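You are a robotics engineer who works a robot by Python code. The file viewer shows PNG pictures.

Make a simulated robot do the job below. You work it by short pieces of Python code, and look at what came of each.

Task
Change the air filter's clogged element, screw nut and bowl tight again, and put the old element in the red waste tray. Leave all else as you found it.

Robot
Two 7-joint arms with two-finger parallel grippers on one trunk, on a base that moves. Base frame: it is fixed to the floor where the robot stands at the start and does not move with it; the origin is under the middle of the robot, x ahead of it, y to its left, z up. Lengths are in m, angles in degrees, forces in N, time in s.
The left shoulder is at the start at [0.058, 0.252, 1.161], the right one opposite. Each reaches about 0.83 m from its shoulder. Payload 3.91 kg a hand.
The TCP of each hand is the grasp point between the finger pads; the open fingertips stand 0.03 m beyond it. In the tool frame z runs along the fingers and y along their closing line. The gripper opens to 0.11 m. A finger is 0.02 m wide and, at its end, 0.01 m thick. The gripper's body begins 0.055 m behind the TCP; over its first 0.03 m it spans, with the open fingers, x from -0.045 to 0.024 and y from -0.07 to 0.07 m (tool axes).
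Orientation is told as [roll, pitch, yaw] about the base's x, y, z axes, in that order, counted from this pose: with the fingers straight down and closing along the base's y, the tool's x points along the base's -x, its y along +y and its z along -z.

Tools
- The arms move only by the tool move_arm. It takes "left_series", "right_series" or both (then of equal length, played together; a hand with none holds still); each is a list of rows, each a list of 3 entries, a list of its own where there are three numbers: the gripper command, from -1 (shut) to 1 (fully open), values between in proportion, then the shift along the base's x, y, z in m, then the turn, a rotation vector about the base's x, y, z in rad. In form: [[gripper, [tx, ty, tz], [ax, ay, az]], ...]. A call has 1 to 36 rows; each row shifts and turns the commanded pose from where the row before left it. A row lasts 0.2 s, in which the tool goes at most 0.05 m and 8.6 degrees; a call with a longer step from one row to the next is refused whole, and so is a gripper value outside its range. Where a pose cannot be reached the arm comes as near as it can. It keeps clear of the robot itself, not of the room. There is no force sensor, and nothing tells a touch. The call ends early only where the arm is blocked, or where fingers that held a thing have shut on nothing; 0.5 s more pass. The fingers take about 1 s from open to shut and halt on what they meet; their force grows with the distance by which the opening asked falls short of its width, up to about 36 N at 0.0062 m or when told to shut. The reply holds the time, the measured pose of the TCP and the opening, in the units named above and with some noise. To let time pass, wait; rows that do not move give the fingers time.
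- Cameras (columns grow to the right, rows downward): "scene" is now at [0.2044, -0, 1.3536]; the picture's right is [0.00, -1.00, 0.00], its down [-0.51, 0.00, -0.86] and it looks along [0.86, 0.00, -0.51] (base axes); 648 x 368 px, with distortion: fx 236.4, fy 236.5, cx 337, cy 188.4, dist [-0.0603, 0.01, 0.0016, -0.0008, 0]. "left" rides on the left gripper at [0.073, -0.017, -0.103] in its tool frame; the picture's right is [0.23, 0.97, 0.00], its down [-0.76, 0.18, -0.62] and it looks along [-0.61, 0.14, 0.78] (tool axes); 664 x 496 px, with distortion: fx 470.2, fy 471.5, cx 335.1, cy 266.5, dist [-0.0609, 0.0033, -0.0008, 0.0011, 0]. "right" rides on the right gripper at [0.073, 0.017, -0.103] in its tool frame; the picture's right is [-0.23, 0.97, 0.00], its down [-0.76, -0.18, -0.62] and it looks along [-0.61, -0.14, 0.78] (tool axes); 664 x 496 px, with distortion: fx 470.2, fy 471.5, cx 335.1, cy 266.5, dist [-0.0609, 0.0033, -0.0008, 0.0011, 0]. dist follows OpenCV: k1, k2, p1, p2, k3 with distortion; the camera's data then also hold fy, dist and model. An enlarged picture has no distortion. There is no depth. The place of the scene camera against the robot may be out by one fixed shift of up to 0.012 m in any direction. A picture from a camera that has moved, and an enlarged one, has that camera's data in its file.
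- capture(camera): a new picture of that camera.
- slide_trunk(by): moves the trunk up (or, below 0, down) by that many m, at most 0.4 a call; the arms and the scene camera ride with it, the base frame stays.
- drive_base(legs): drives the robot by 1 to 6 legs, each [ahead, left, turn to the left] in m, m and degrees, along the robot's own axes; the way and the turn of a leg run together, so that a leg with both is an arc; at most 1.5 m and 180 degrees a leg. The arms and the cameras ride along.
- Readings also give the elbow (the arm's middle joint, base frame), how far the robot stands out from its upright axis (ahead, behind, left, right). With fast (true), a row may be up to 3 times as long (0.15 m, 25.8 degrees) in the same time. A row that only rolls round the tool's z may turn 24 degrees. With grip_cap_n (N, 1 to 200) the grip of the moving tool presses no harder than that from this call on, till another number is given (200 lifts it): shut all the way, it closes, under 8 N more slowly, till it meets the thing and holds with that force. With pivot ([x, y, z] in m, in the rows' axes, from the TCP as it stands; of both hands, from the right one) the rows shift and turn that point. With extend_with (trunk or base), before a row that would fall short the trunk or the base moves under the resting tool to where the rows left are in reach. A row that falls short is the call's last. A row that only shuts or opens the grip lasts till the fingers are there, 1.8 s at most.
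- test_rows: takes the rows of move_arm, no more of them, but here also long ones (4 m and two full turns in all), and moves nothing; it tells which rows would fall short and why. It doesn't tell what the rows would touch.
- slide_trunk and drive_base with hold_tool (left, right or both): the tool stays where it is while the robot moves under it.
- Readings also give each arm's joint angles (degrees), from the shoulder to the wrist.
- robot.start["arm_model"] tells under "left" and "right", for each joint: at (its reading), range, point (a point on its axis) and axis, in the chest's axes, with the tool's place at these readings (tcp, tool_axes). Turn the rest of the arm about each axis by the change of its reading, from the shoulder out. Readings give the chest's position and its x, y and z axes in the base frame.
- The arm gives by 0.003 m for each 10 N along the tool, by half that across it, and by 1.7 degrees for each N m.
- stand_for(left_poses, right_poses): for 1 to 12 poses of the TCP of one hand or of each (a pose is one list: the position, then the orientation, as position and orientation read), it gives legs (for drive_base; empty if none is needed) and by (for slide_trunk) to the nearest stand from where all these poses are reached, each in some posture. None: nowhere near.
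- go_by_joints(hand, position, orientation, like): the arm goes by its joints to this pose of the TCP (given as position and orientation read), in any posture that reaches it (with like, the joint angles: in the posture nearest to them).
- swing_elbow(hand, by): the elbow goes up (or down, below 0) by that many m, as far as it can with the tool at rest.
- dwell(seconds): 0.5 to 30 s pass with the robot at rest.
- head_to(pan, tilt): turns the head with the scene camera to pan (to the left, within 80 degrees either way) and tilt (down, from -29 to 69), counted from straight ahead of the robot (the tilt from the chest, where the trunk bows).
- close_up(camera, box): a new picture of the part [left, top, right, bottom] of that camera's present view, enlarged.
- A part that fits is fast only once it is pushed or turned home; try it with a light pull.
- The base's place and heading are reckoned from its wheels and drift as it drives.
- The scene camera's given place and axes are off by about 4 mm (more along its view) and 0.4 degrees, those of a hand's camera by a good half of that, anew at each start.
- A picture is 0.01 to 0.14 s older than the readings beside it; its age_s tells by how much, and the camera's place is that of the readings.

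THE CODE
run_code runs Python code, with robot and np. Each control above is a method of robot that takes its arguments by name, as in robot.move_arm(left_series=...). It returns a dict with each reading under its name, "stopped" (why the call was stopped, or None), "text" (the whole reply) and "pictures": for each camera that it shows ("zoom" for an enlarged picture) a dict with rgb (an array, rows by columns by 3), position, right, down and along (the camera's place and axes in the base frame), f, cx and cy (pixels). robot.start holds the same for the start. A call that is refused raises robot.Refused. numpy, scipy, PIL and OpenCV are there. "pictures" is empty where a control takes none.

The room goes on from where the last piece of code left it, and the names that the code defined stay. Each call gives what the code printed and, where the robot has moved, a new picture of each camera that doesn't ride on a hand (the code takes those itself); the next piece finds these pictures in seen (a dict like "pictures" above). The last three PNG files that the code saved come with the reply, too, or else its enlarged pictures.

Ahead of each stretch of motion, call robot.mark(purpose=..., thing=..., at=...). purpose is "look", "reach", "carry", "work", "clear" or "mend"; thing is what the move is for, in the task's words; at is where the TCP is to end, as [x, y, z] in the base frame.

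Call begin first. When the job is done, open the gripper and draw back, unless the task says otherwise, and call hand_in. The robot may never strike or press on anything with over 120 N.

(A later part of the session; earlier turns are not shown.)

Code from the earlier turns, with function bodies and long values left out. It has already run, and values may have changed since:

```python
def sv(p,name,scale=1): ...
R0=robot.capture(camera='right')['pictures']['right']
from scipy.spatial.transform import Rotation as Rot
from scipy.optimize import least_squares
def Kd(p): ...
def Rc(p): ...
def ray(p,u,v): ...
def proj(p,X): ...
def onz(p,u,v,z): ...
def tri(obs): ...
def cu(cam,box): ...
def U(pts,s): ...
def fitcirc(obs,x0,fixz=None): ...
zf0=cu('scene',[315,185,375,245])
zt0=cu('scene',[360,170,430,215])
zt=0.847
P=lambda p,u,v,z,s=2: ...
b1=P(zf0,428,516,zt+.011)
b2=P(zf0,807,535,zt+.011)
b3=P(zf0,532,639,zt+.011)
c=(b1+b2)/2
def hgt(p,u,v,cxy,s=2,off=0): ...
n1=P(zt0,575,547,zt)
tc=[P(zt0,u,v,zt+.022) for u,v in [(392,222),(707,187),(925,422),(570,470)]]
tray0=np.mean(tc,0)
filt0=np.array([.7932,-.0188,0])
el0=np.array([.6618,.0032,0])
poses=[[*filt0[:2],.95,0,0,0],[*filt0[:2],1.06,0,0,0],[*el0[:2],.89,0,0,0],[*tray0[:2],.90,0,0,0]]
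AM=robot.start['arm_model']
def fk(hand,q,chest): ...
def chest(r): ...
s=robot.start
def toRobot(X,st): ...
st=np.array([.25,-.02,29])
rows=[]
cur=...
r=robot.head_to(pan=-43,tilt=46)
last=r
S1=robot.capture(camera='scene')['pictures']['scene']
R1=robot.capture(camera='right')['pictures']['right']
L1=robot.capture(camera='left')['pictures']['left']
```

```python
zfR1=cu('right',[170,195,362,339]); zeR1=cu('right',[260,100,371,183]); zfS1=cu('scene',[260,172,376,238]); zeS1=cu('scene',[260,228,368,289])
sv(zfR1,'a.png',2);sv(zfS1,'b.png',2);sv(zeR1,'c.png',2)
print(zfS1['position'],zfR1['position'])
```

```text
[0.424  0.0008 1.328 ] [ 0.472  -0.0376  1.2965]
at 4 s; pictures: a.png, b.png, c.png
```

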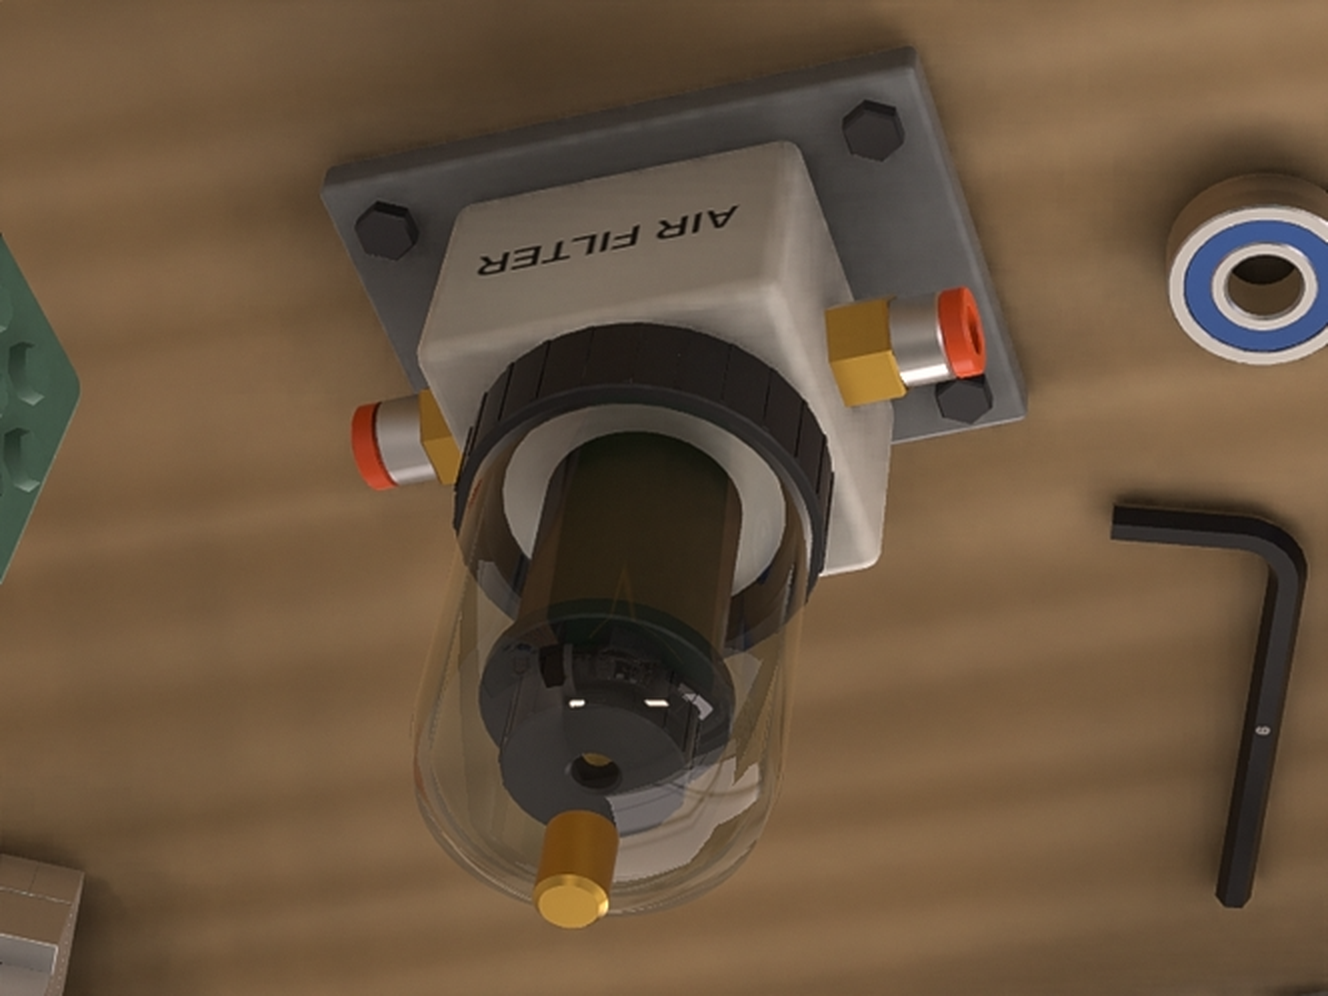

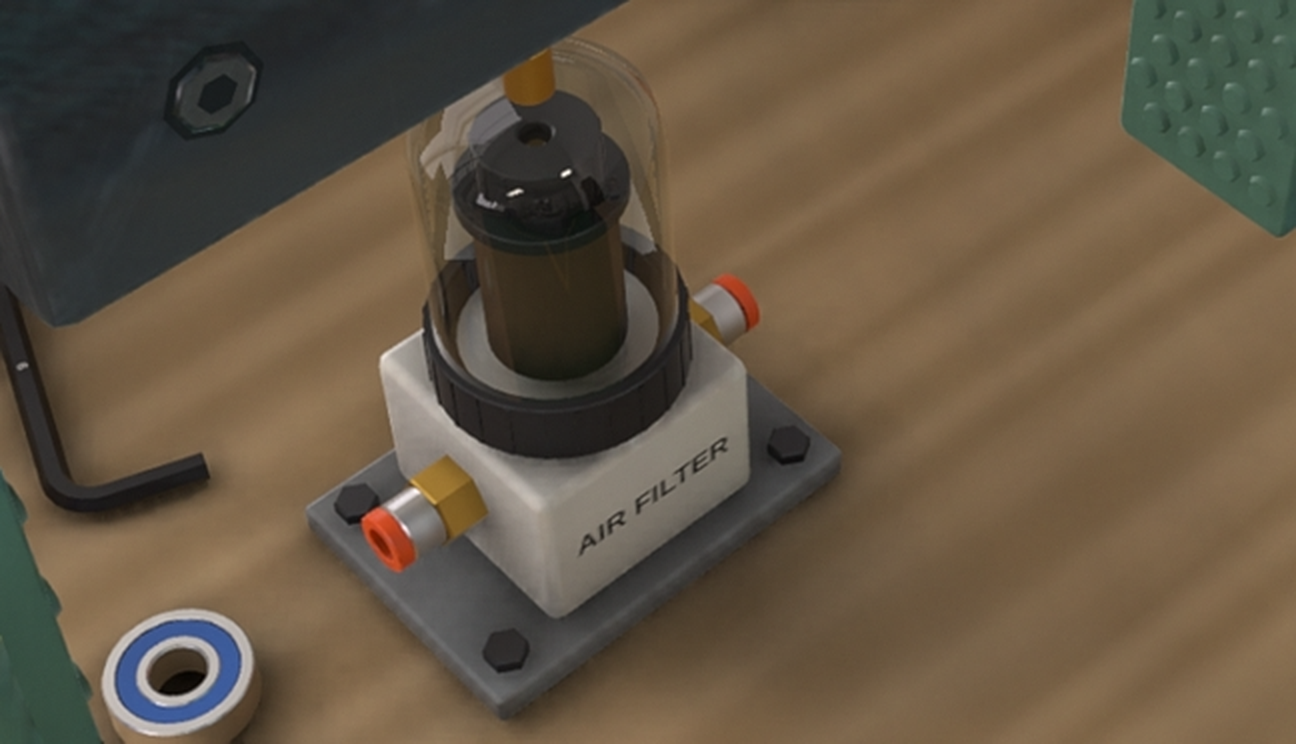

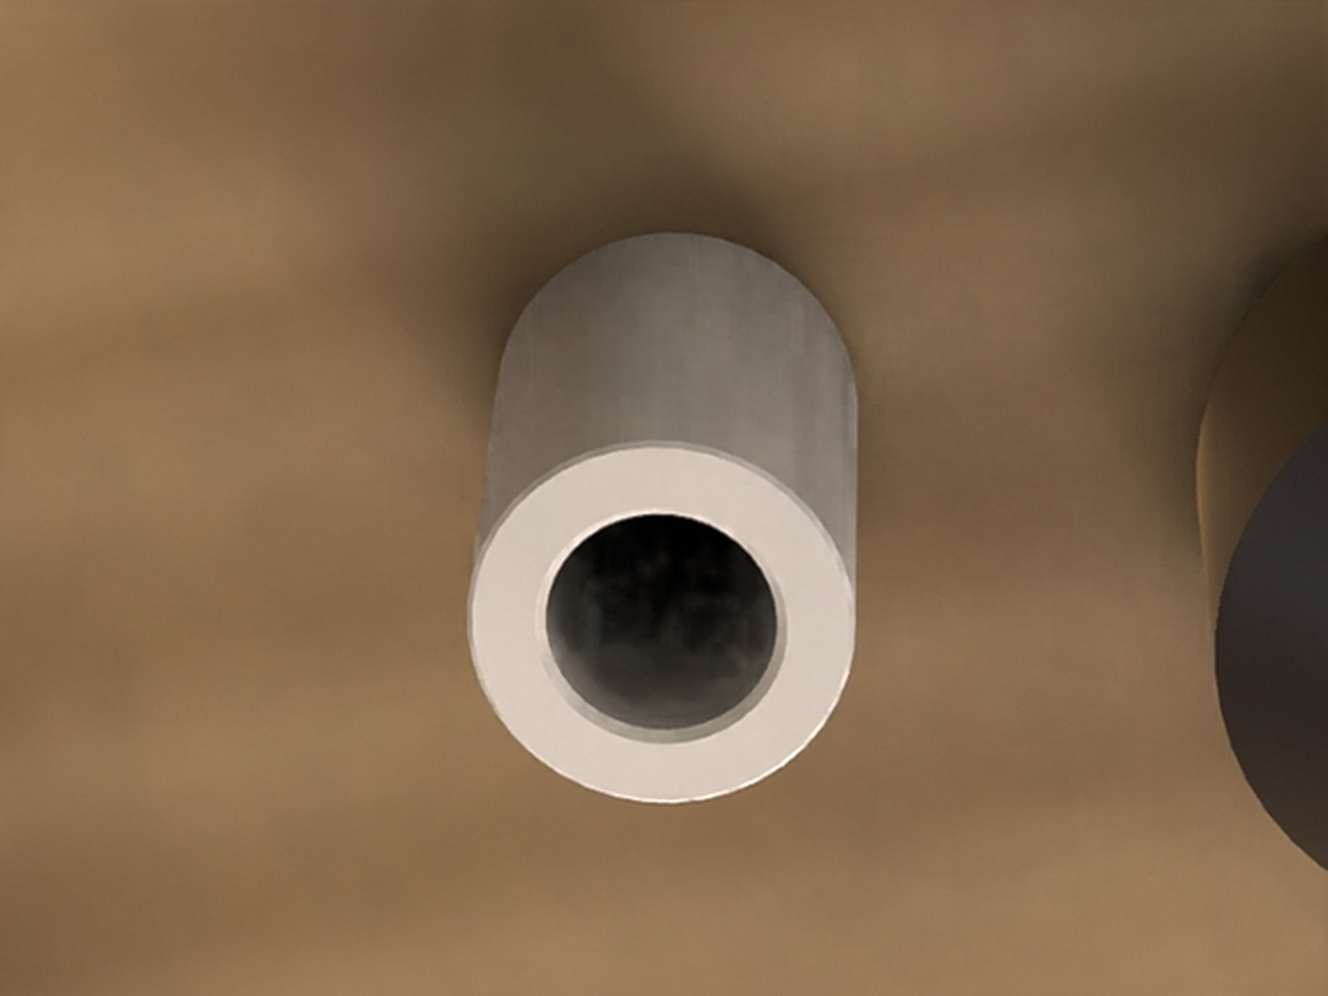

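```python
for i in range(3):
    r=robot.capture(camera='right');print(r.keys(),r['pictures']['right']['position'],r['pictures']['right']['along'])
for p,pts in [(zfR1,[(965,402),(385,235),(873,134)]),(zfS1,[(356,500),(789,441),(505,648)])]:
    b=[P(p,u,v,.858) for u,v in pts];print(b,(b[0]+b[1])/2,np.linalg.norm(b[0]-b[2]),np.linalg.norm(b[1]-b[2]))
    if p is zfR1:
        c=(b[0]+b[1])/2;print(hgt(p,571,902,c),hgt(p,596,772,c))
print(tri([(zf0,628/2,91/2),(zfR1,571/2,902/2)]),tri([(zf0,627/2,178/2),(zfR1,596/2,772/2)]),tri([(zf0,532/2,639/2),(zfR1,873/2,134/2)]),tri([(zf0,532/2,639/2),(zfS1,505/2,648/2)]))
e=fitcirc([(zeR1,U([(500,365),(540,290),(600,246),(675,232),(760,254),(825,310),(855,385)],2))],[.66,0,.847,.015],fixz=.847);print(e,hgt(zeR1,662,624,e[0]))
```

```text
dict_keys(['stopped', 'text', 'taken', 'pictures']) [ 0.472  -0.0376  1.2965] [ 0.605   0.1562 -0.7808]
dict_keys(['stopped', 'text', 'taken', 'pictures']) [ 0.472  -0.0376  1.2965] [ 0.605   0.1562 -0.7808]
dict_keys(['stopped', 'text', 'taken', 'pictures']) [ 0.472  -0.0376  1.2965] [ 0.605   0.1562 -0.7808]
[array([0.7999, 0.0156, 0.858 ]), array([ 0.7901, -0.0838,  0.858 ]), array([ 0.7511, -0.0103,  0.858 ])] [ 0.795  -0.0341  0.858 ] 0.05520238069003559 0.08323592837285018
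(array([ 0.795 , -0.0338,  0.9923]), np.float64(0.4437204324257728)) (array([ 0.795 , -0.0338,  0.967 ]), np.float64(0.4614171197381266))
[array([0.7987, 0.015 , 0.858 ]), array([ 0.7893, -0.0824,  0.858 ]), array([ 0.751 , -0.0103,  0.858 ])] [ 0.794  -0.0337  0.858 ] 0.05399424055956142 0.08170195516097557
(array([ 0.8139, -0.0266,  0.9762]), [0.007, 0.007]) (array([ 0.8101, -0.0266,  0.9533]), [0.007, 0.007]) (array([ 0.7585, -0.0028,  0.8486]), [0.0069, 0.0069]) (array([ 0.7476, -0.0032,  0.8612]), [0.0071, 0.0071])
(array([ 0.6602, -0.0084,  0.847 ,  0.0152]), 3.1179457020477046e-05) (array([ 0.6602, -0.0083,  0.8889]), np.float64(0.4498976393828598))
at 4 s; pictures: none, as the robot has not moved
```

```python
cmd=dict(p=np.array([0.5456,-0.0183,1.1931]),yaw=27.6,w=0.11)
def g(w): return float(np.clip(w/0.055-1,-1,1))
LOG=[]
def show(r):
    global last; last=r
    o=r['right_orientation']; dy=(o[2]-cmd['yaw']+180)%360-180
    print('t',r['t'],'stopped',r['stopped'],'pos',r['right_position'],'ori',o,'w',r['right_grip_width'])
    print('   cmd',cmd['p'],round(cmd['yaw'],1),'err mm',np.round((np.array(r['right_position'])-cmd['p'])*1000,1),'dyaw',round(dy,2),'q',r['right_joint angles'],'elbow',r['right_elbow'],'chest',r['chest position'])
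    known=('t:','left_','right_','trunk','robot x','stands','chest','head')
    for l in r['text'].split('\n'):
        if not l.startswith(known): print('   !!',l)
    LOG.append((dict(cmd),{k:v for k,v in r.items() if k!='pictures'}))
def prof(n,ramp=2):
    v=np.array([min(1,(i+1)/(ramp+1),(n-i)/(ramp+1)) for i in range(n)]); return np.concatenate([[0],np.cumsum(v)/v.sum()])
def plan(pts,yaw=None,w=None,step=0.03,astep=8.4,ramp=2,rnd=0.03,yspan=(0,1),wspan=(0,1)):
    pts=[cmd['p']]+[np.array(p,float) for p in pts]
    yaw=cmd['yaw'] if yaw is None else yaw; w=cmd['w'] if w is None else w
    path=[pts[0]]
    for a,b,c in zip(pts,pts[1:],pts[2:]):
        l1,l2=np.linalg.norm(b-a),np.linalg.norm(c-b)
        p0=b+(a-b)/l1*min(rnd,l1/2);p2=b+(c-b)/l2*min(rnd,l2/2)
        path+=[(1-t)**2*p0+2*t*(1-t)*b+t*t*p2 for t in np.linspace(0,1,12)]
    path.append(pts[-1]);path=np.array(path)
    s=np.concatenate([[0],np.cumsum(np.linalg.norm(np.diff(path,axis=0),axis=1))]);L=s[-1]
    n=1
    while True:
        u=prof(n,ramp); uy=np.clip((u-yspan[0])/(yspan[1]-yspan[0]),0,1)
        if np.diff(u).max()*L<=step and np.diff(uy).max()*abs(yaw-cmd['yaw'])<=astep: break
        n+=1
    uw=np.clip((u-wspan[0])/(wspan[1]-wspan[0]),0,1)
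    X=np.stack([np.interp(u*L,s,path[:,k]) for k in range(3)],1); Y=cmd['yaw']+uy*(yaw-cmd['yaw']); W=cmd['w']+uw*(w-cmd['w'])
    rows=[[g(W[i+1]),(X[i+1]-X[i]).tolist(),[0,0,float(np.radians(Y[i+1]-Y[i]))]] for i in range(n)]
    cmd.update(p=pts[-1].copy(),yaw=yaw,w=w)
    return rows
def grip(w):
    cmd['w']=w; return [[g(w),[0,0,0],[0,0,0]]]
def go(f,**kw):
    old=dict(cmd)
    try:
        rows=f(); print(len(rows),'rows')
        r=robot.move_arm(right_series=rows,**kw)
    except Exception as e:
        cmd.update(old); print('REFUSED',e); raise
    show(r); return r
def test(f):
    old=dict(cmd); rows=f(); cmd.update(old); print(len(rows),robot.test_rows(right_series=rows)['text'])
def cap(c): return robot.capture(camera=c)['pictures'][c]
def zoomat(cam,X,half):
    p=cap(cam);u,v=proj(p,X)[0];H,W=p['rgb'].shape[:2]
    d=(np.array(X)-p['position'])@p['along'];hh=min(half*p['f']/d,H/2-1);hw=hh*W/H
    u=np.clip(u,hw,W-hw);v=np.clip(v,hh,H-hh)
    return cu(cam,[u-hw,v-hh,u+hw,v+hh])
F=np.array([.795,-.034])
test(lambda: plan([[*F,1.035]],yaw=-130)+[[1,[0,0,-.05],[0,0,np.radians(-100)]]]+[[1,[0,0,-.005],[0,0,np.radians(-10)]]]*7)
robot.mark(purpose='reach',thing="air filter's bowl",at=[.795,-.034,.951])
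r=go(lambda: plan([[.76,-.032,1.075],[*F,1.035]],yaw=-130))
V=[]
A=cap('right');zA=zoomat('right',[*F,.93],.07);V.append((dict(cmd),r,A,zA))
sv(A,'a.png',1.5);sv(zA,'b.png',2)
```

```text
29 right hand would fall short: row 28, 29 (row 28: joint 3, 7 at its end (1 is at the shoulder); short by 0.007 m and 12.0 degrees; another posture of the arm reaches the last pose; with extend_with the robot looks for a place from which the rows are in reach)
21 rows
t 8.6 stopped None pos [0.7952, -0.0376, 1.0351] ori [-0.3, -0.1, -129.7] w 0.1099
   cmd [ 0.795 -0.034  1.035] -130 err mm [ 0.2 -3.6  0.1] dyaw 0.3 q [129.2, 52.6, -96.4, 107.6, -80.1, 92.1, 32.0] elbow [0.725, -0.3379, 1.2093] chest [0.282, -0.004, 1.1642]
   !! right joints allow a turn about the tool's z of: [140.0, -200.0]
at 9 s; pictures: scene, a.png, b.png
```

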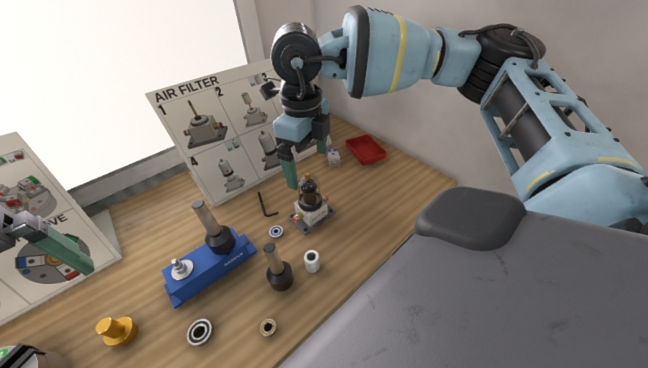

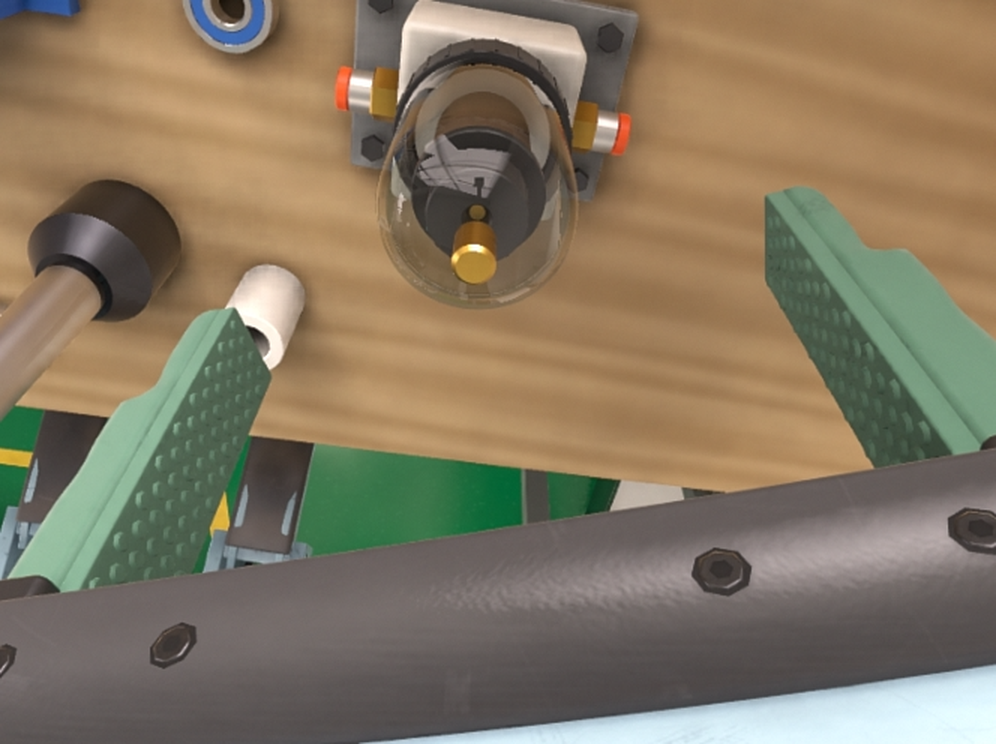

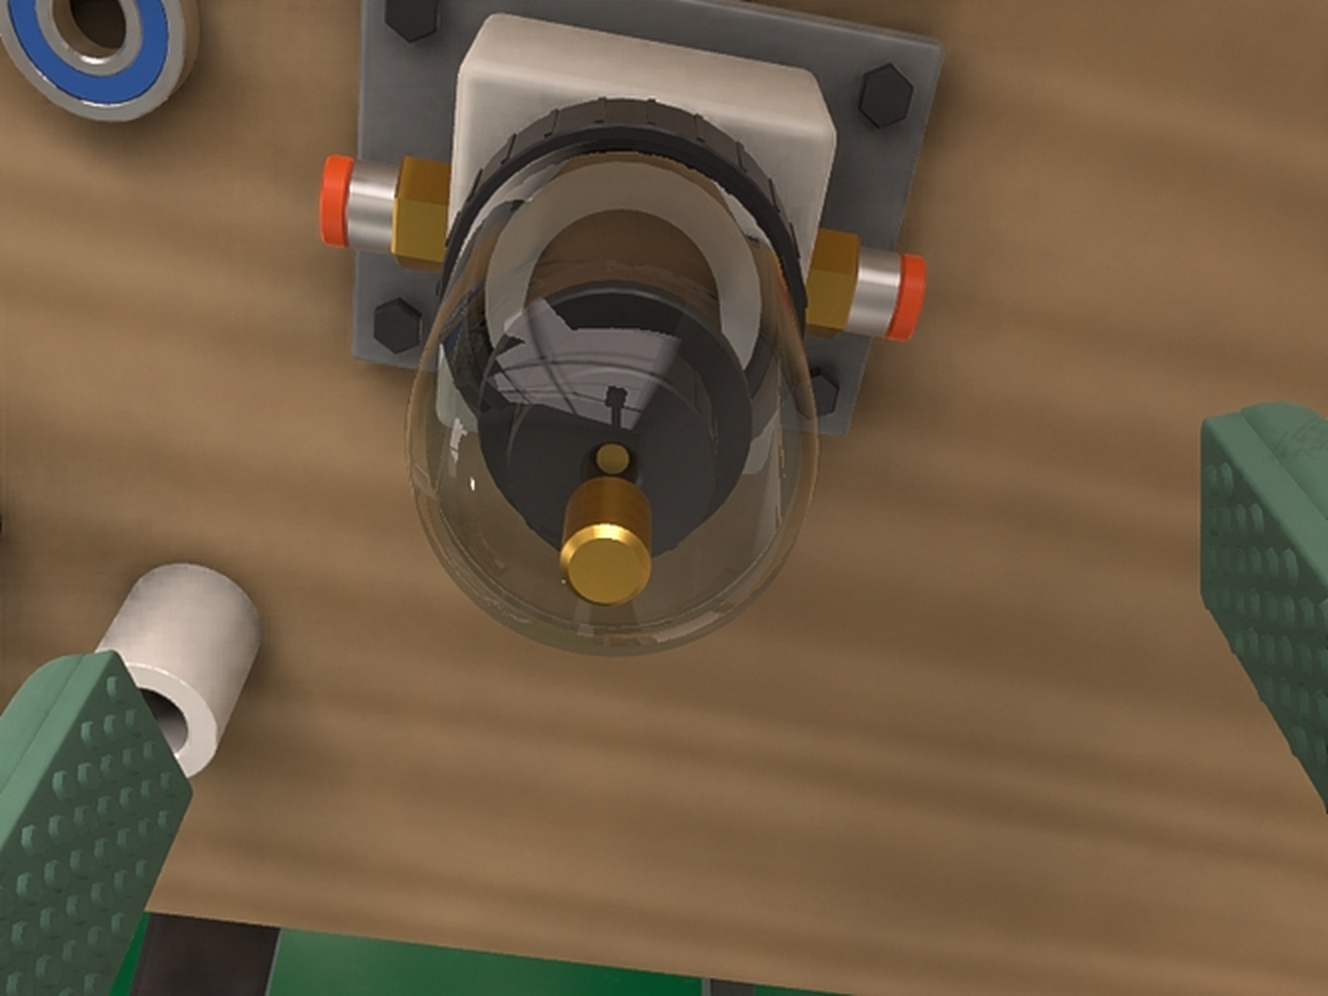

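```python
OBS=[(zfR1,dict(fl=(965,402),nr=(385,235),nl=(873,134),tip=(571,902),nuttop=(596,772))),
     (zA,dict(nl=(397,327),fl=(411,12),fr=(887,97),tip=(604,570),stud=(613,459)))]
def corr(p,m,d=np.zeros(6)):
    R=Rc(p);q=dict(p);R2=Rot.from_rotvec(d[3:]).as_matrix()@R@Rot.from_rotvec(m[3:]).as_matrix()
    q['position']=np.array(p['position'])+R@m[:3]+d[:3];q['right'],q['down'],q['along']=R2.T;return q
def LM(x):
    cx,cy,a,du,dv,zb,ztip,znut,zstud=x[:9];e1=np.array([np.cos(a),np.sin(a),0]);e2=np.array([-np.sin(a),np.cos(a),0]);c=np.array([cx,cy,zb])
    return dict(fl=c+du*e1+dv*e2,fr=c+du*e1-dv*e2,nl=c-du*e1+dv*e2,nr=c-du*e1-dv*e2,tip=np.array([cx,cy,ztip]),nuttop=np.array([cx,cy,znut]),stud=np.array([cx,cy,zstud]))
def BA():
    global MNT,FX,DV
    n=len(OBS);x0=np.concatenate([[.795,-.034,.49,.0276,.0416,.858,.992,.967,.963],np.zeros(6+6*n)])
    def res(x):
        L=LM(x);m=x[9:15];out=[m[:3]/.002,m[3:]/np.radians(.2)]
        for i,(p,o) in enumerate(OBS):
            d=x[15+6*i:21+6*i];q=corr(p,m,d);out+=[d[:3]/.0004,d[3:]/np.radians(.05)]
            for k,uv in o.items(): out.append((proj(q,L[k])[0]-np.array(U([uv],2)[0]))/0.7)
        return np.concatenate(out)
    s=least_squares(res,x0,x_scale=1e-3);sd=np.sqrt(np.diag(np.linalg.pinv(s.jac.T@s.jac)))
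    FX=s.x[:9];MNT=s.x[9:15];DV=s.x[15:].reshape(-1,6)
    print('F',FX,'\nsd',sd[:9],'\nmount mm',MNT[:3]*1e3,np.degrees(MNT[3:]),'sd',sd[9:12]*1e3,'cost',s.cost,'\nview d mm',np.round(DV[:,:3]*1e3,1).tolist())
BA()
print(fk('right',last['right_joint angles'],chest(last))[0])
print(zA['position'],A['position'])
```

```text
F [ 0.7896 -0.0318  0.4878  0.0269  0.0408  0.8671  0.9988  0.9739  0.9701] 
sd [0.0008 0.0006 0.0041 0.0002 0.0003 0.0029 0.0025 0.0026 0.0026] 
mount mm [1.1654 0.2208 0.1749] [-0.16    0.0857  0.0175] sd [0.8544 1.7627 1.8511] cost 4.375278386699508 
view d mm [[-0.0, 0.0, -0.0], [0.0, -0.0, 0.0]]
[ 0.7936 -0.0355  1.035 ]
[0.8533 0.0095 1.1391] [0.8533 0.0095 1.1391]
at 9 s; pictures: none, as the robot has not moved
```

```python
F=FX[:2].copy()
robot.mark(purpose='reach',thing="air filter's bowl",at=[float(F[0]),float(F[1]),.957])
r=go(lambda: plan([[F[0],F[1]+.001,.995]],yaw=-250))
B=cap('right');zB=zoomat('right',[*F,.95],.055);V.append((dict(cmd),r,B,zB))
sB=zoomat('scene',[*F,.95],.08)
sv(B,'a.png',1.5);sv(zB,'b.png',2);sv(sB,'c.png',2)
print(fk('right',last['right_joint angles'],chest(last))[0])
```

```text
17 rows
t 12.3 stopped None pos [0.7877, -0.0332, 0.9954] ori [0.0, -0.1, 110.1] w 0.1099
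   cmd [ 0.7896 -0.0308  0.995 ] -250 err mm [-1.9 -2.4  0.4] dyaw 0.1 q [128.3, 52.3, -102.6, 109.6, -82.8, 85.5, 153.6] elbow [0.7262, -0.3349, 1.2056] chest [0.2821, -0.0051, 1.167]
   !! right joints allow a turn about the tool's z of: [20.0, -320.0]
[ 0.7885 -0.0333  0.9957]
at 12 s; pictures: scene, a.png, b.png, c.png
```

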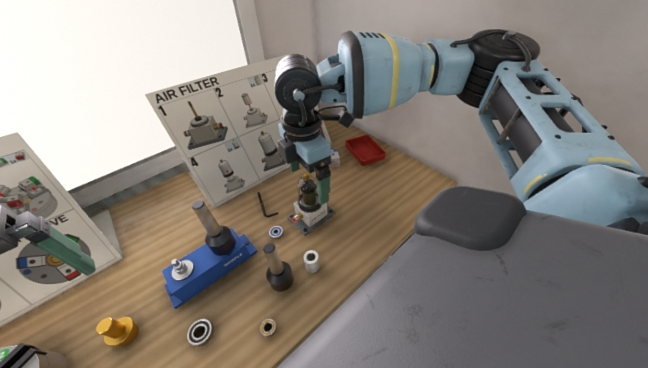

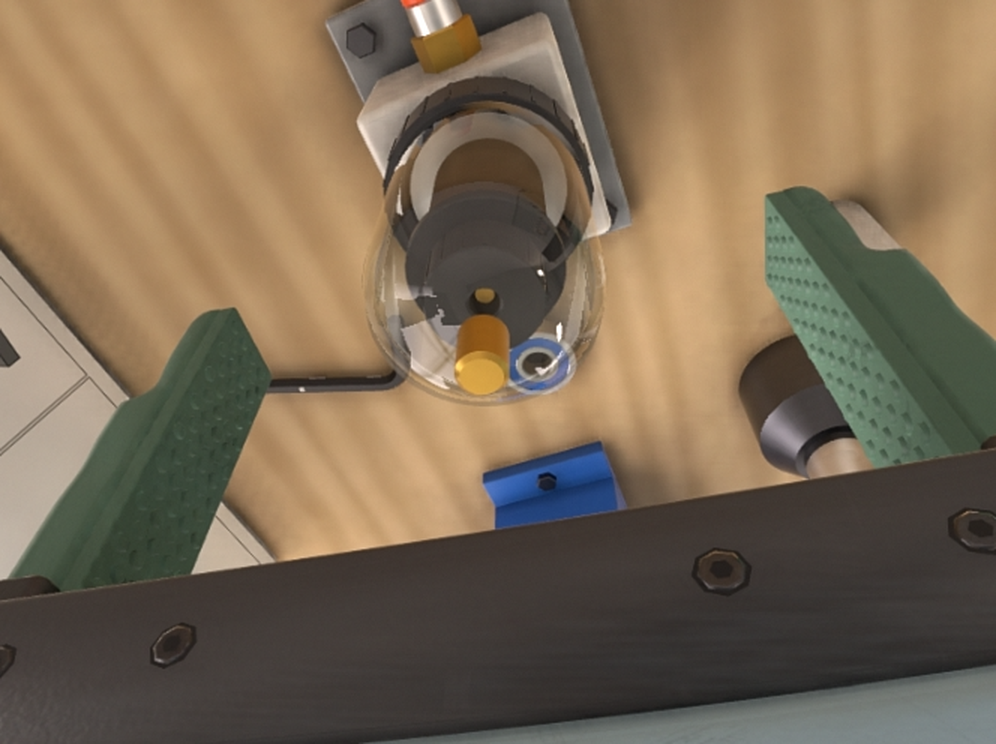

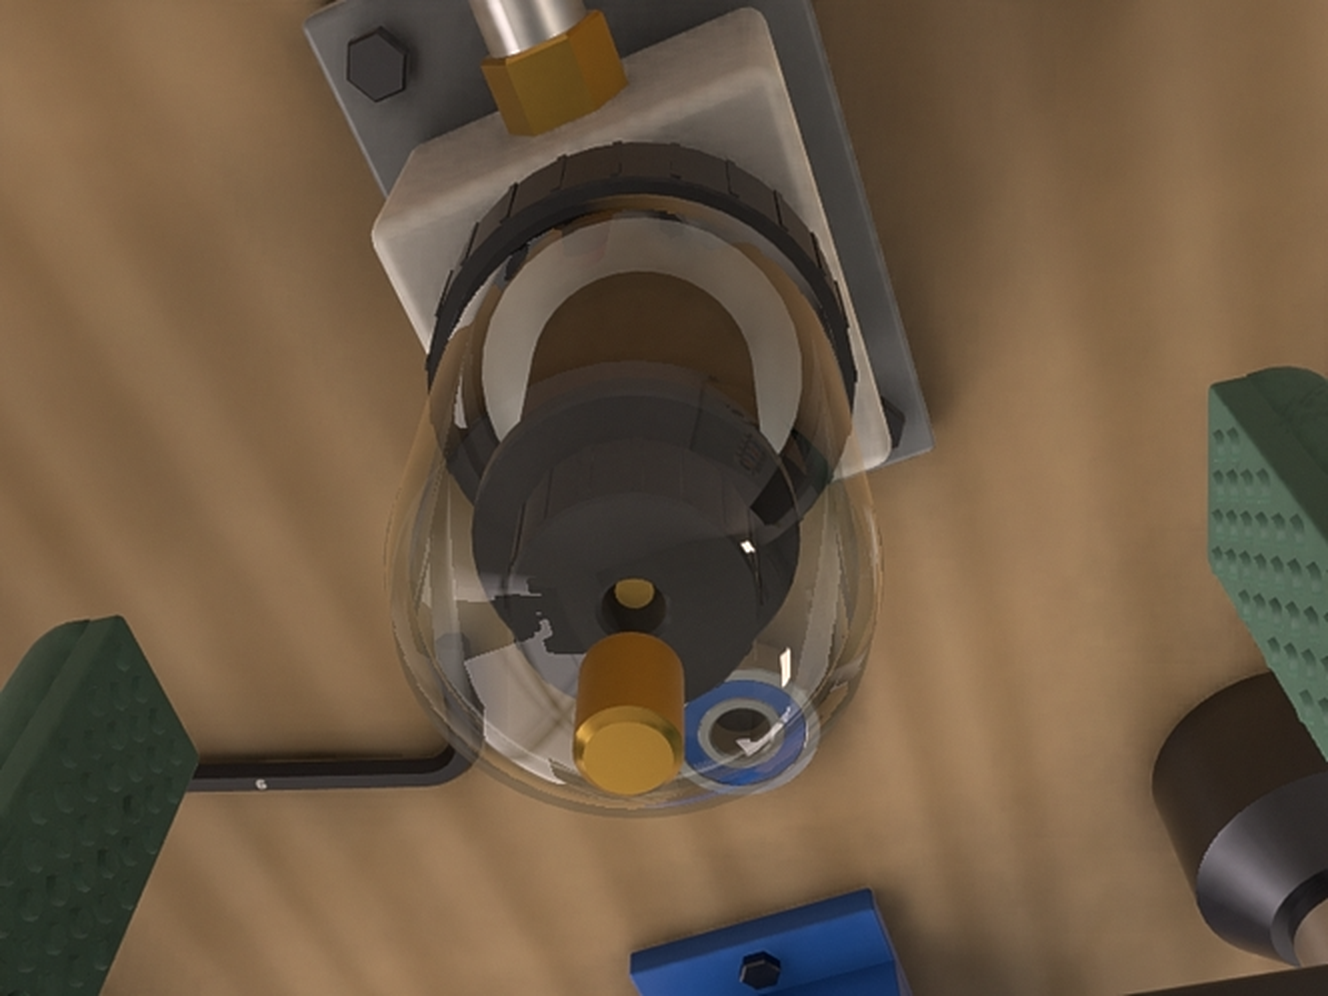

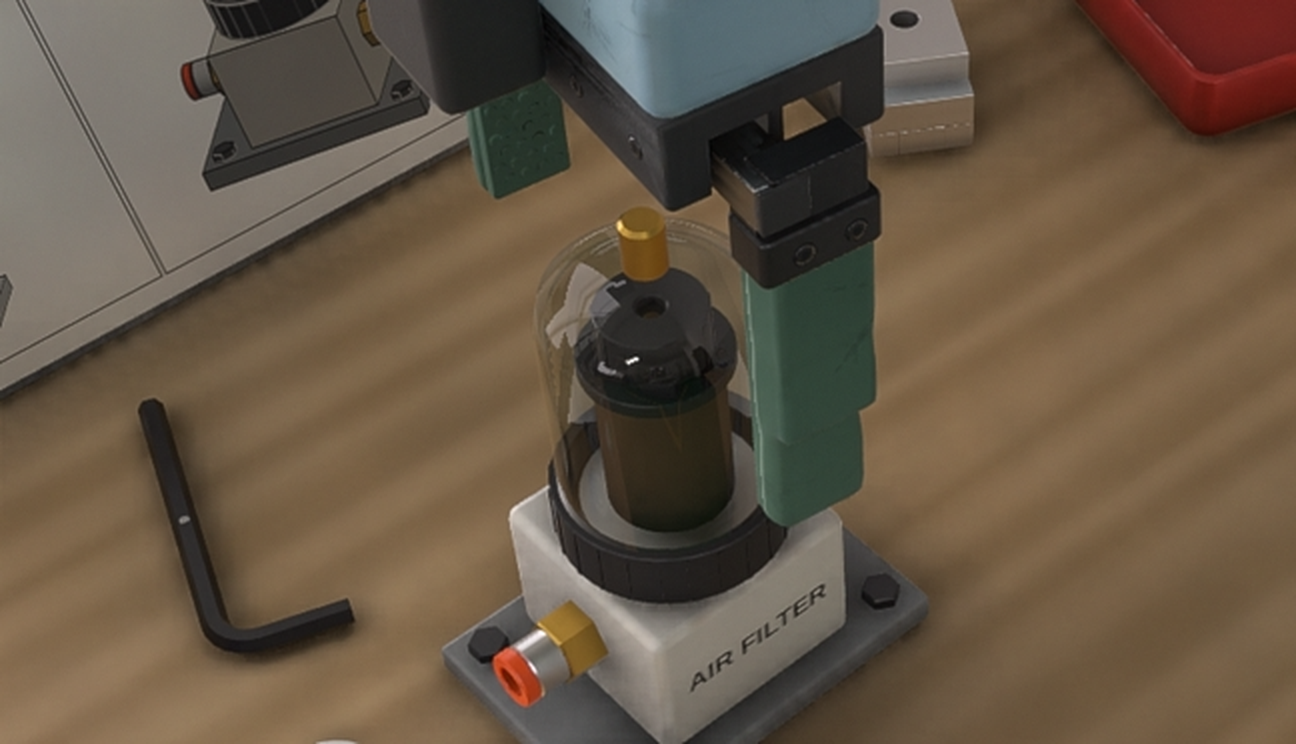

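```python
OBS.append((zB,dict(fr=(376,67),tip=(628,758),nuttop=(633,607),stud=(634,590))))
BA()
for (c,r) in LOG: print(r['robot x, y, heading'],r['chest axes'])
print(V[-1][1]['text'])
# finger corners in tool frame
def Rtool(o): return Rot.from_euler('xyz',o,degrees=True).as_matrix()@np.diag([-1,1,-1.])
def totool(p,r):
    Rt=Rtool(r['right_orientation']);q=dict(p);q['position']=Rt.T@(np.array(p['position'])-np.array(r['right_position']))
    for k in('right','down','along'): q[k]=Rt.T@np.array(p[k])
    return q
for m in (np.zeros(6),MNT):
  t=totool(corr(zB,m),V[-1][1]);print('cam',t['position'])
  for uv in [(119,617),(198,755),(1210,385),(1210,565)]: print(P(t,*uv,.03))
q=corr(zB,MNT,DV[2])
print('flange',fitcirc([(q,U([(473,530),(500,455),(560,410),(640,394),(720,412),(780,468),(800,540)],2))],[.79,-.03,.958,.017],fixz=.958))
for n,uv,off in [('el bottom',(640,271),.015),('boss',(641,217),.022),('collar top',(642,177),.0275),('collar bot',(643,143),.0275),('flange bot',(638,360),.017),('flange top',(638,394),.017),('nut root',(636,437),.0127),('nut top',(635,492),.0127)]: print(n,hgt(q,*uv,FX[:2],off=off)[0])
```

```text
F [ 0.7905 -0.0319  0.4867  0.0271  0.0411  0.8648  0.9974  0.9719  0.9683] 
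sd [0.0003 0.0003 0.0033 0.0001 0.0002 0.0023 0.0021 0.0022 0.0022] 
mount mm [ 2.088  -0.8133 -0.6596] [-0.2024  0.0116  0.063 ] sd [0.4617 1.3739 1.6301] cost 7.123370077121622 
view d mm [[0.0, -0.1, 0.1], [0.1, 0.0, -0.2], [-0.1, 0.0, 0.1]]
[0.2464, -0.0216, 27.6] [[0.8041, 0.4197, -0.421], [-0.4627, 0.8865, -0.0001], [0.3732, 0.1949, 0.907]]
[0.2464, -0.0216, 27.6] [[0.8054, 0.4204, -0.4179], [-0.4627, 0.8865, 0.0], [0.3705, 0.1934, 0.9085]]
t: 12.3
left_position: [0.5885, 0.318, 1.0948]
left_orientation: [0.0, 0.1, 27.6]
left_grip_width: 0.1099
left_joint angles: [126.2, 35.4, -82.4, 105.4, -77.0, 101.1, -108.0]
left_elbow: [0.3544, 0.5057, 1.2185]
right_position: [0.7877, -0.0332, 0.9954]
right_orientation: [0.0, -0.1, 110.1]
right_grip_width: 0.1099
right_joint angles: [128.3, 52.3, -102.6, 109.6, -82.8, 85.5, 153.6]
right_elbow: [0.7262, -0.3349, 1.2056]
right joints allow a turn about the tool's z of: [20.0, -320.0]
trunk travel left (down, up): [-0.422, 0.092]
robot x, y, heading: [0.2464, -0.0216, 27.6]
stands out: [0.547, 0.282, 0.487, 0.569]
chest position: [0.2821, -0.0051, 1.167]
chest axes: [[0.8054, 0.4204, -0.4179], [-0.4627, 0.8865, 0.0], [0.3705, 0.1934, 0.9085]]
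head pan, tilt: [-42.9, 45.9]
cam [ 0.0726  0.0156 -0.1038]
[ 0.0078 -0.0609  0.03  ]
[-0.0113 -0.0605  0.03  ]
[0.0077 0.054  0.03  ]
[-0.0125  0.054   0.03  ]
cam [ 0.0731  0.0178 -0.1038]
[ 0.0078 -0.0588  0.03  ]
[-0.0114 -0.0585  0.03  ]
[0.0076 0.0563 0.03  ]
[-0.0126  0.0563  0.03  ]
flange (array([ 0.7903, -0.0311,  0.958 ,  0.0181]), 0.000108008800742073)
el bottom [ 0.7924 -0.0468  0.9141]
boss [ 0.793  -0.0538  0.9153]
collar top [ 0.7934 -0.0593  0.9183]
collar bot [ 0.7935 -0.0593  0.903 ]
flange bot [ 0.7922 -0.0488  0.9487]
flange top [ 0.7921 -0.0488  0.9578]
nut root [ 0.7918 -0.0446  0.9587]
nut top [ 0.7917 -0.0446  0.9713]
at 12 s; pictures: none, as the robot has not moved
```

```python
F=FX[:2].copy()
d=F-np.array(last['right_position'][:2])
r=go(lambda: plan([[*(cmd['p'][:2]+d),.956]],yaw=-260,w=.066,step=.015))
C=cap('right');zC=zoomat('right',[*F,.965],.045);V.append((dict(cmd),r,C,zC))
sC=zoomat('scene',[*F,.93],.07)
sv(C,'a.png',1.5);sv(zC,'b.png',2);sv(sC,'c.png',2)
print(fk('right',last['right_joint angles'],chest(last))[0])
```

```text
4 rows
t 13.6 stopped None pos [0.7924, -0.0303, 0.9557] ori [0.0, 0.0, 100.2] w 0.0663
   cmd [ 0.7924 -0.0295  0.956 ] -260 err mm [ 0.  -0.8 -0.3] dyaw 0.2 q [124.2, 51.7, -104.3, 108.8, -86.4, 81.8, 163.5] elbow [0.7285, -0.329, 1.1901] chest [0.2821, -0.0051, 1.1671]
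   !! right joints allow a turn about the tool's z of: [10.0, -330.0]
[ 0.7913 -0.0319  0.9565]
at 14 s; pictures: scene, a.png, b.png, c.png
```

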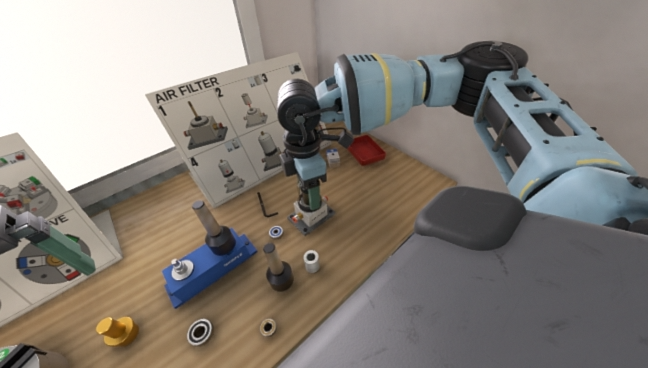

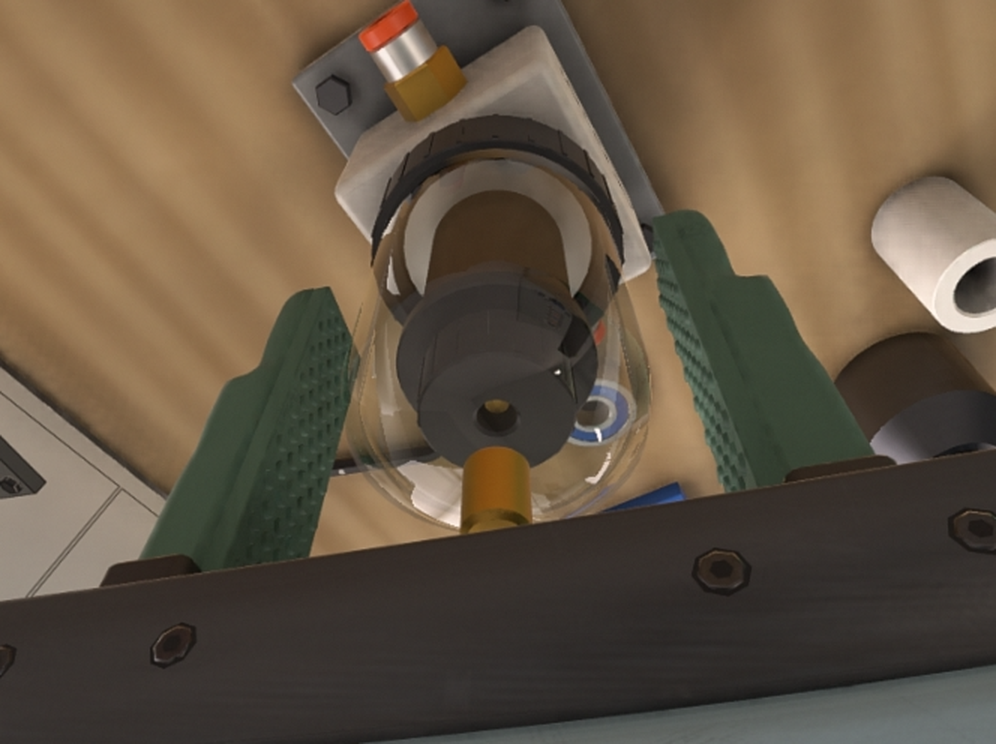

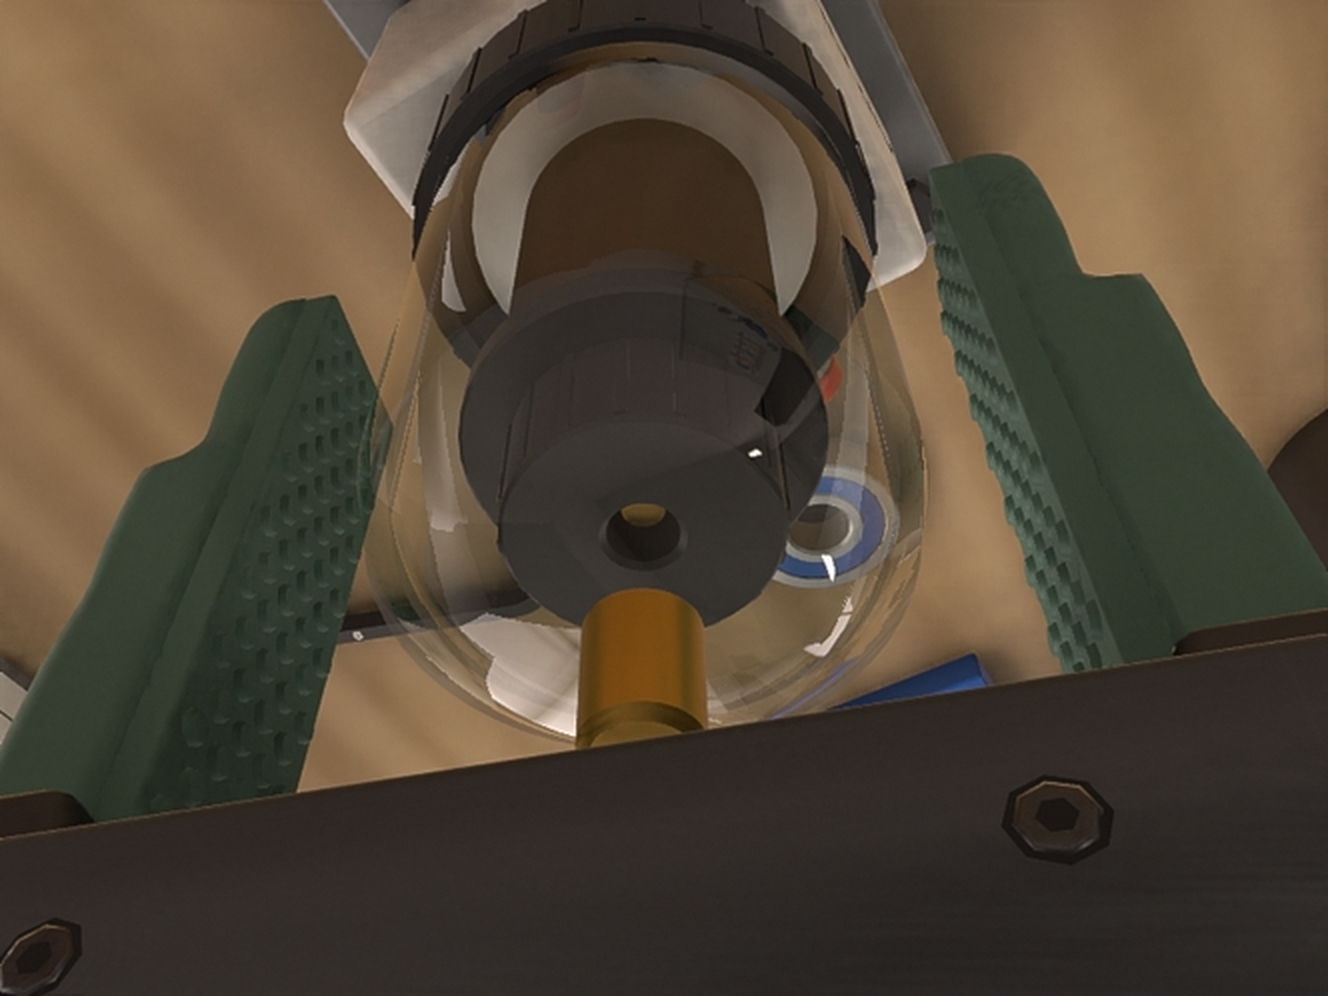

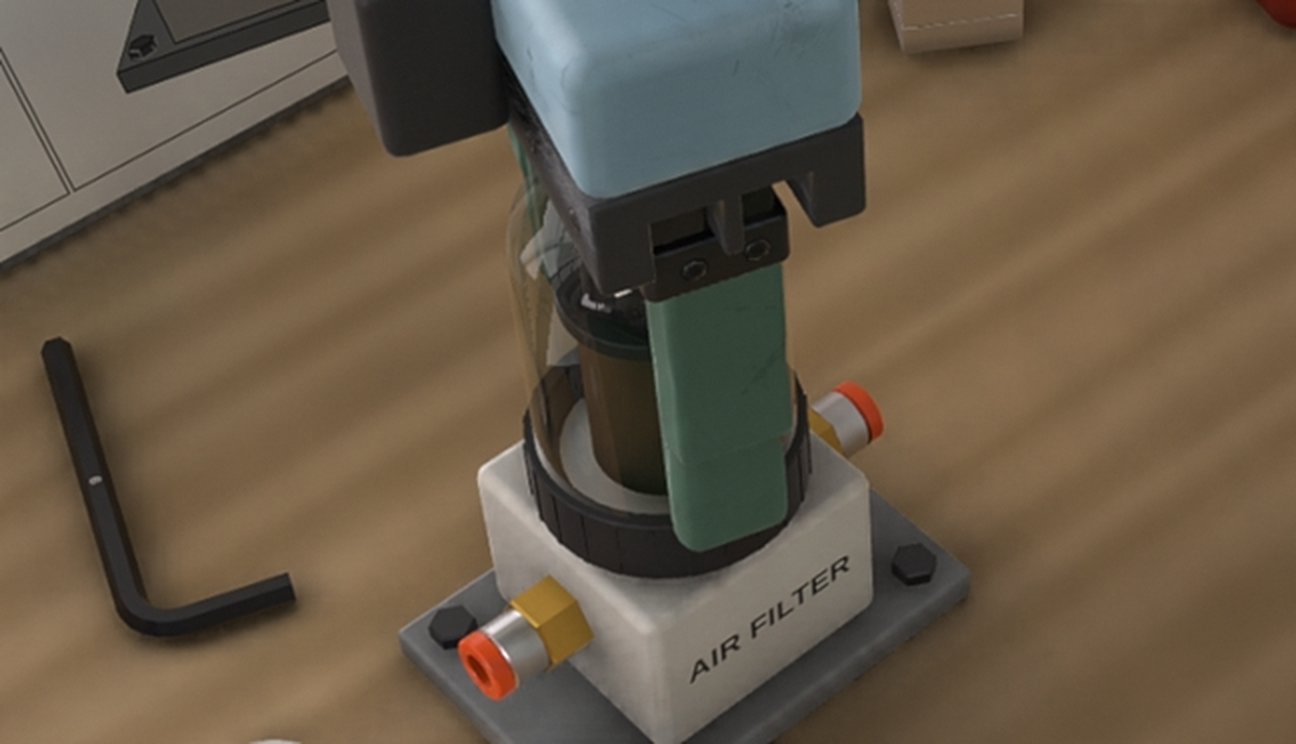

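```python
zC2=cu('right',[190,0,430,180]);sv(zC2,'a.png',2)
def conv(p,uv,s,q):
    o,rr=ray(p,*U([uv],s)[0]);w=proj(q,o+rr*.2)[0];return tuple((w+.5)*2-.5)
OBS.append((zC,dict(nuttop=(643,535),fr=conv(C,(332,96),1.5,zC))))
BA()
q=corr(zC,MNT,DV[3])
print(np.array(last['right_position'])+DV[3][:3])
for n,uv,off in [('el bottom',(644,119),.015),('boss',(644,63),.022),('collar top',(643,25),.0275),('flange top',(643,290),.018),('nut top',(643,420),.0127)]: print(n,hgt(q,*uv,FX[:2],off=off)[0])
t=totool(corr(zC,MNT),last)
for uv in [(335,295),(931,169)]: print(P(t,*uv,.026))
print(P(t,643,535,-(FX[7]-.9557)))
```

```text
F [ 0.7903 -0.0322  0.485   0.0271  0.0411  0.8644  0.9972  0.9716  0.9681] 
sd [0.0003 0.0003 0.0032 0.0001 0.0002 0.0022 0.0021 0.0021 0.0021] 
mount mm [ 2.2726 -0.4783 -0.435 ] [-0.1536 -0.03    0.1276] sd [0.4084 1.3373 1.6124] cost 10.220580993974664 
view d mm [[-0.0, -0.1, 0.1], [0.1, 0.0, -0.3], [-0.2, -0.4, -0.2], [0.1, 0.6, 0.4]]
[ 0.7925 -0.0297  0.9561]
el bottom [ 0.7896 -0.0472  0.9141]
boss [ 0.7891 -0.0542  0.9152]
collar top [ 0.7889 -0.0597  0.9191]
flange top [ 0.7893 -0.0502  0.9596]
nut top [ 0.7896 -0.0449  0.9719]
[ 0.0111 -0.0315  0.026 ]
[0.0106 0.036  0.026 ]
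[ 0.0025  0.0027 -0.0159]
at 14 s; pictures: a.png
```

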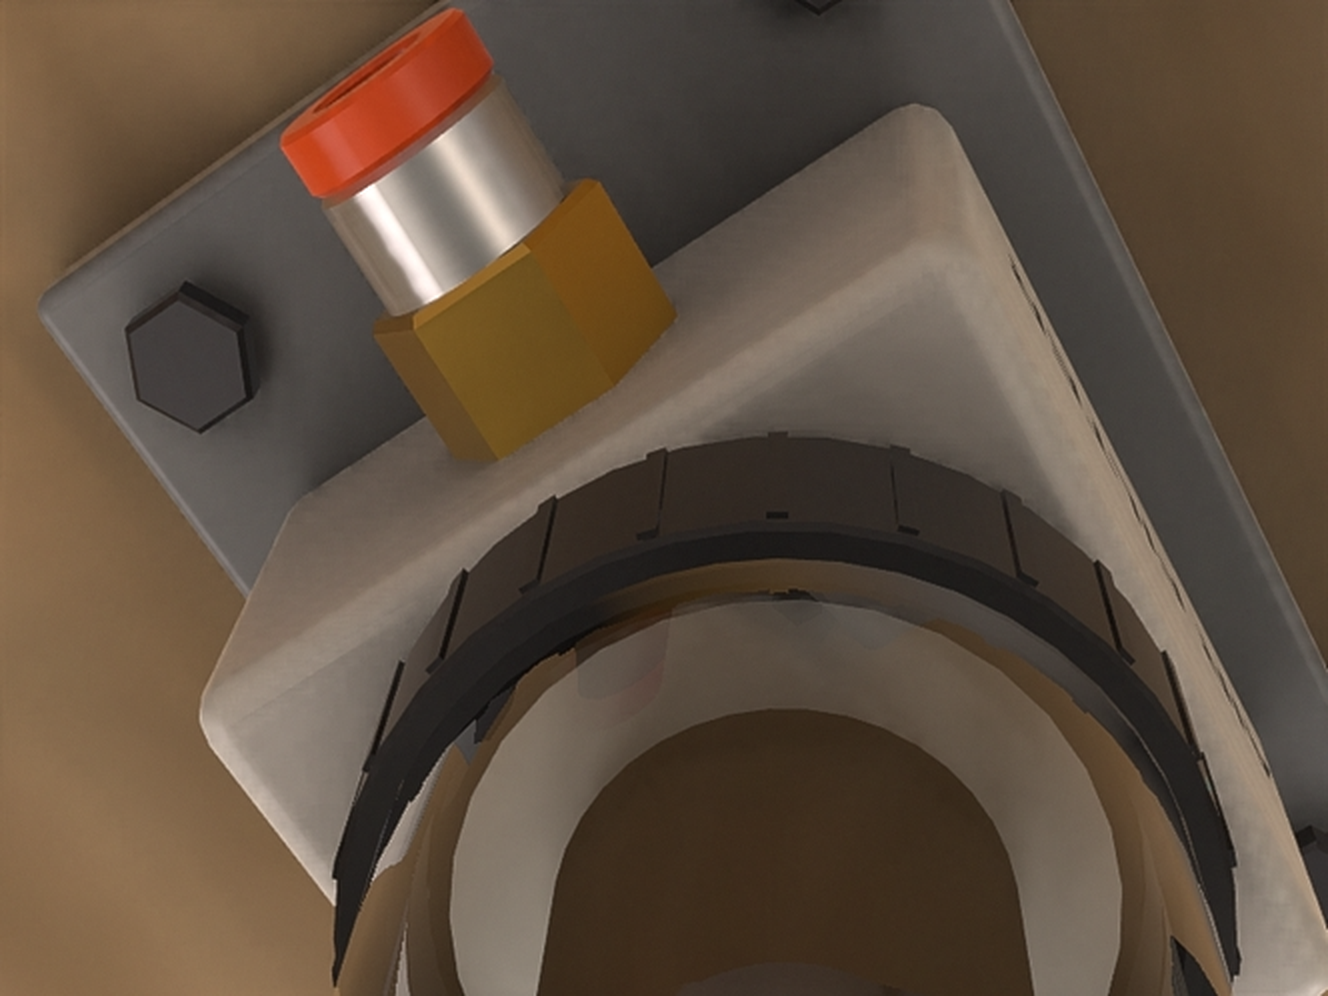

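```python
r1={'right_position':[0.5457,-0.0186,1.1929],'right_orientation':[0,-.1,27.6]}
prs=[(R0,robot.start,None),(R1,r1,None)]+[(v[2],v[1],v[0]) for v in V]
Rs=[];ps=[]
for p,r_,c_ in prs:
    t=totool(p,r_);print(t['position'],t['along'],t['right']);Rs.append(Rc(t));ps.append(t['position'])
RCT=Rot.from_matrix(np.array(Rs)).mean().as_matrix();PCT=np.array([.073,.017,-.103]);print(np.mean(ps,0))
def tcp_from_cam(p):
    Rt=Rc(p)@RCT.T;return np.array(p['position'])-Rt@PCT,Rot.from_matrix(Rt@np.diag([-1,1,-1.])).as_euler('xyz',degrees=True)
for p,r_,c_ in prs: print(*tcp_from_cam(p),r_['right_position'],None if c_ is None else c_['p'])
```

```text
[ 0.0717  0.0167 -0.1042] [-0.6056 -0.1413  0.7831] [-0.2264  0.974   0.0008]
[ 0.0739  0.0173 -0.1037] [-0.6072 -0.1419  0.7819] [-0.2271  0.9739  0.0004]
[ 0.0732  0.0141 -0.1042] [-0.608  -0.1405  0.7814] [-0.2268  0.974  -0.0013]
[ 0.0726  0.0156 -0.1038] [-0.6062 -0.1414  0.7826] [-0.2271  0.9739  0.0001]
[ 0.0738  0.018  -0.1034] [-0.6062 -0.1413  0.7827] [-0.2289  0.9734 -0.0016]
[ 0.073   0.0163 -0.1039]
[ 0.2676 -0.1341  1.1939] [-0.0454 -0.0178  0.0522] [0.2665, -0.1338, 1.1928] None
[ 0.5448 -0.0188  1.1937] [-0.0494 -0.1344 27.607 ] [0.5457, -0.0186, 1.1929] None
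[ 0.793  -0.0358  1.0364] [  -0.2647   -0.1939 -129.6705] [0.7952, -0.0376, 1.0351] [ 0.795 -0.034  1.035]
[ 0.789  -0.0324  0.9962] [ -0.0181  -0.0703 110.109 ] [0.7877, -0.0332, 0.9954] [ 0.7896 -0.0308  0.995 ]
[ 0.7915 -0.0313  0.9561] [  0.0774   0.0166 100.1027] [0.7924, -0.0303, 0.9557] [ 0.7924 -0.0295  0.956 ]
at 14 s; pictures: none, as the robot has not moved
```

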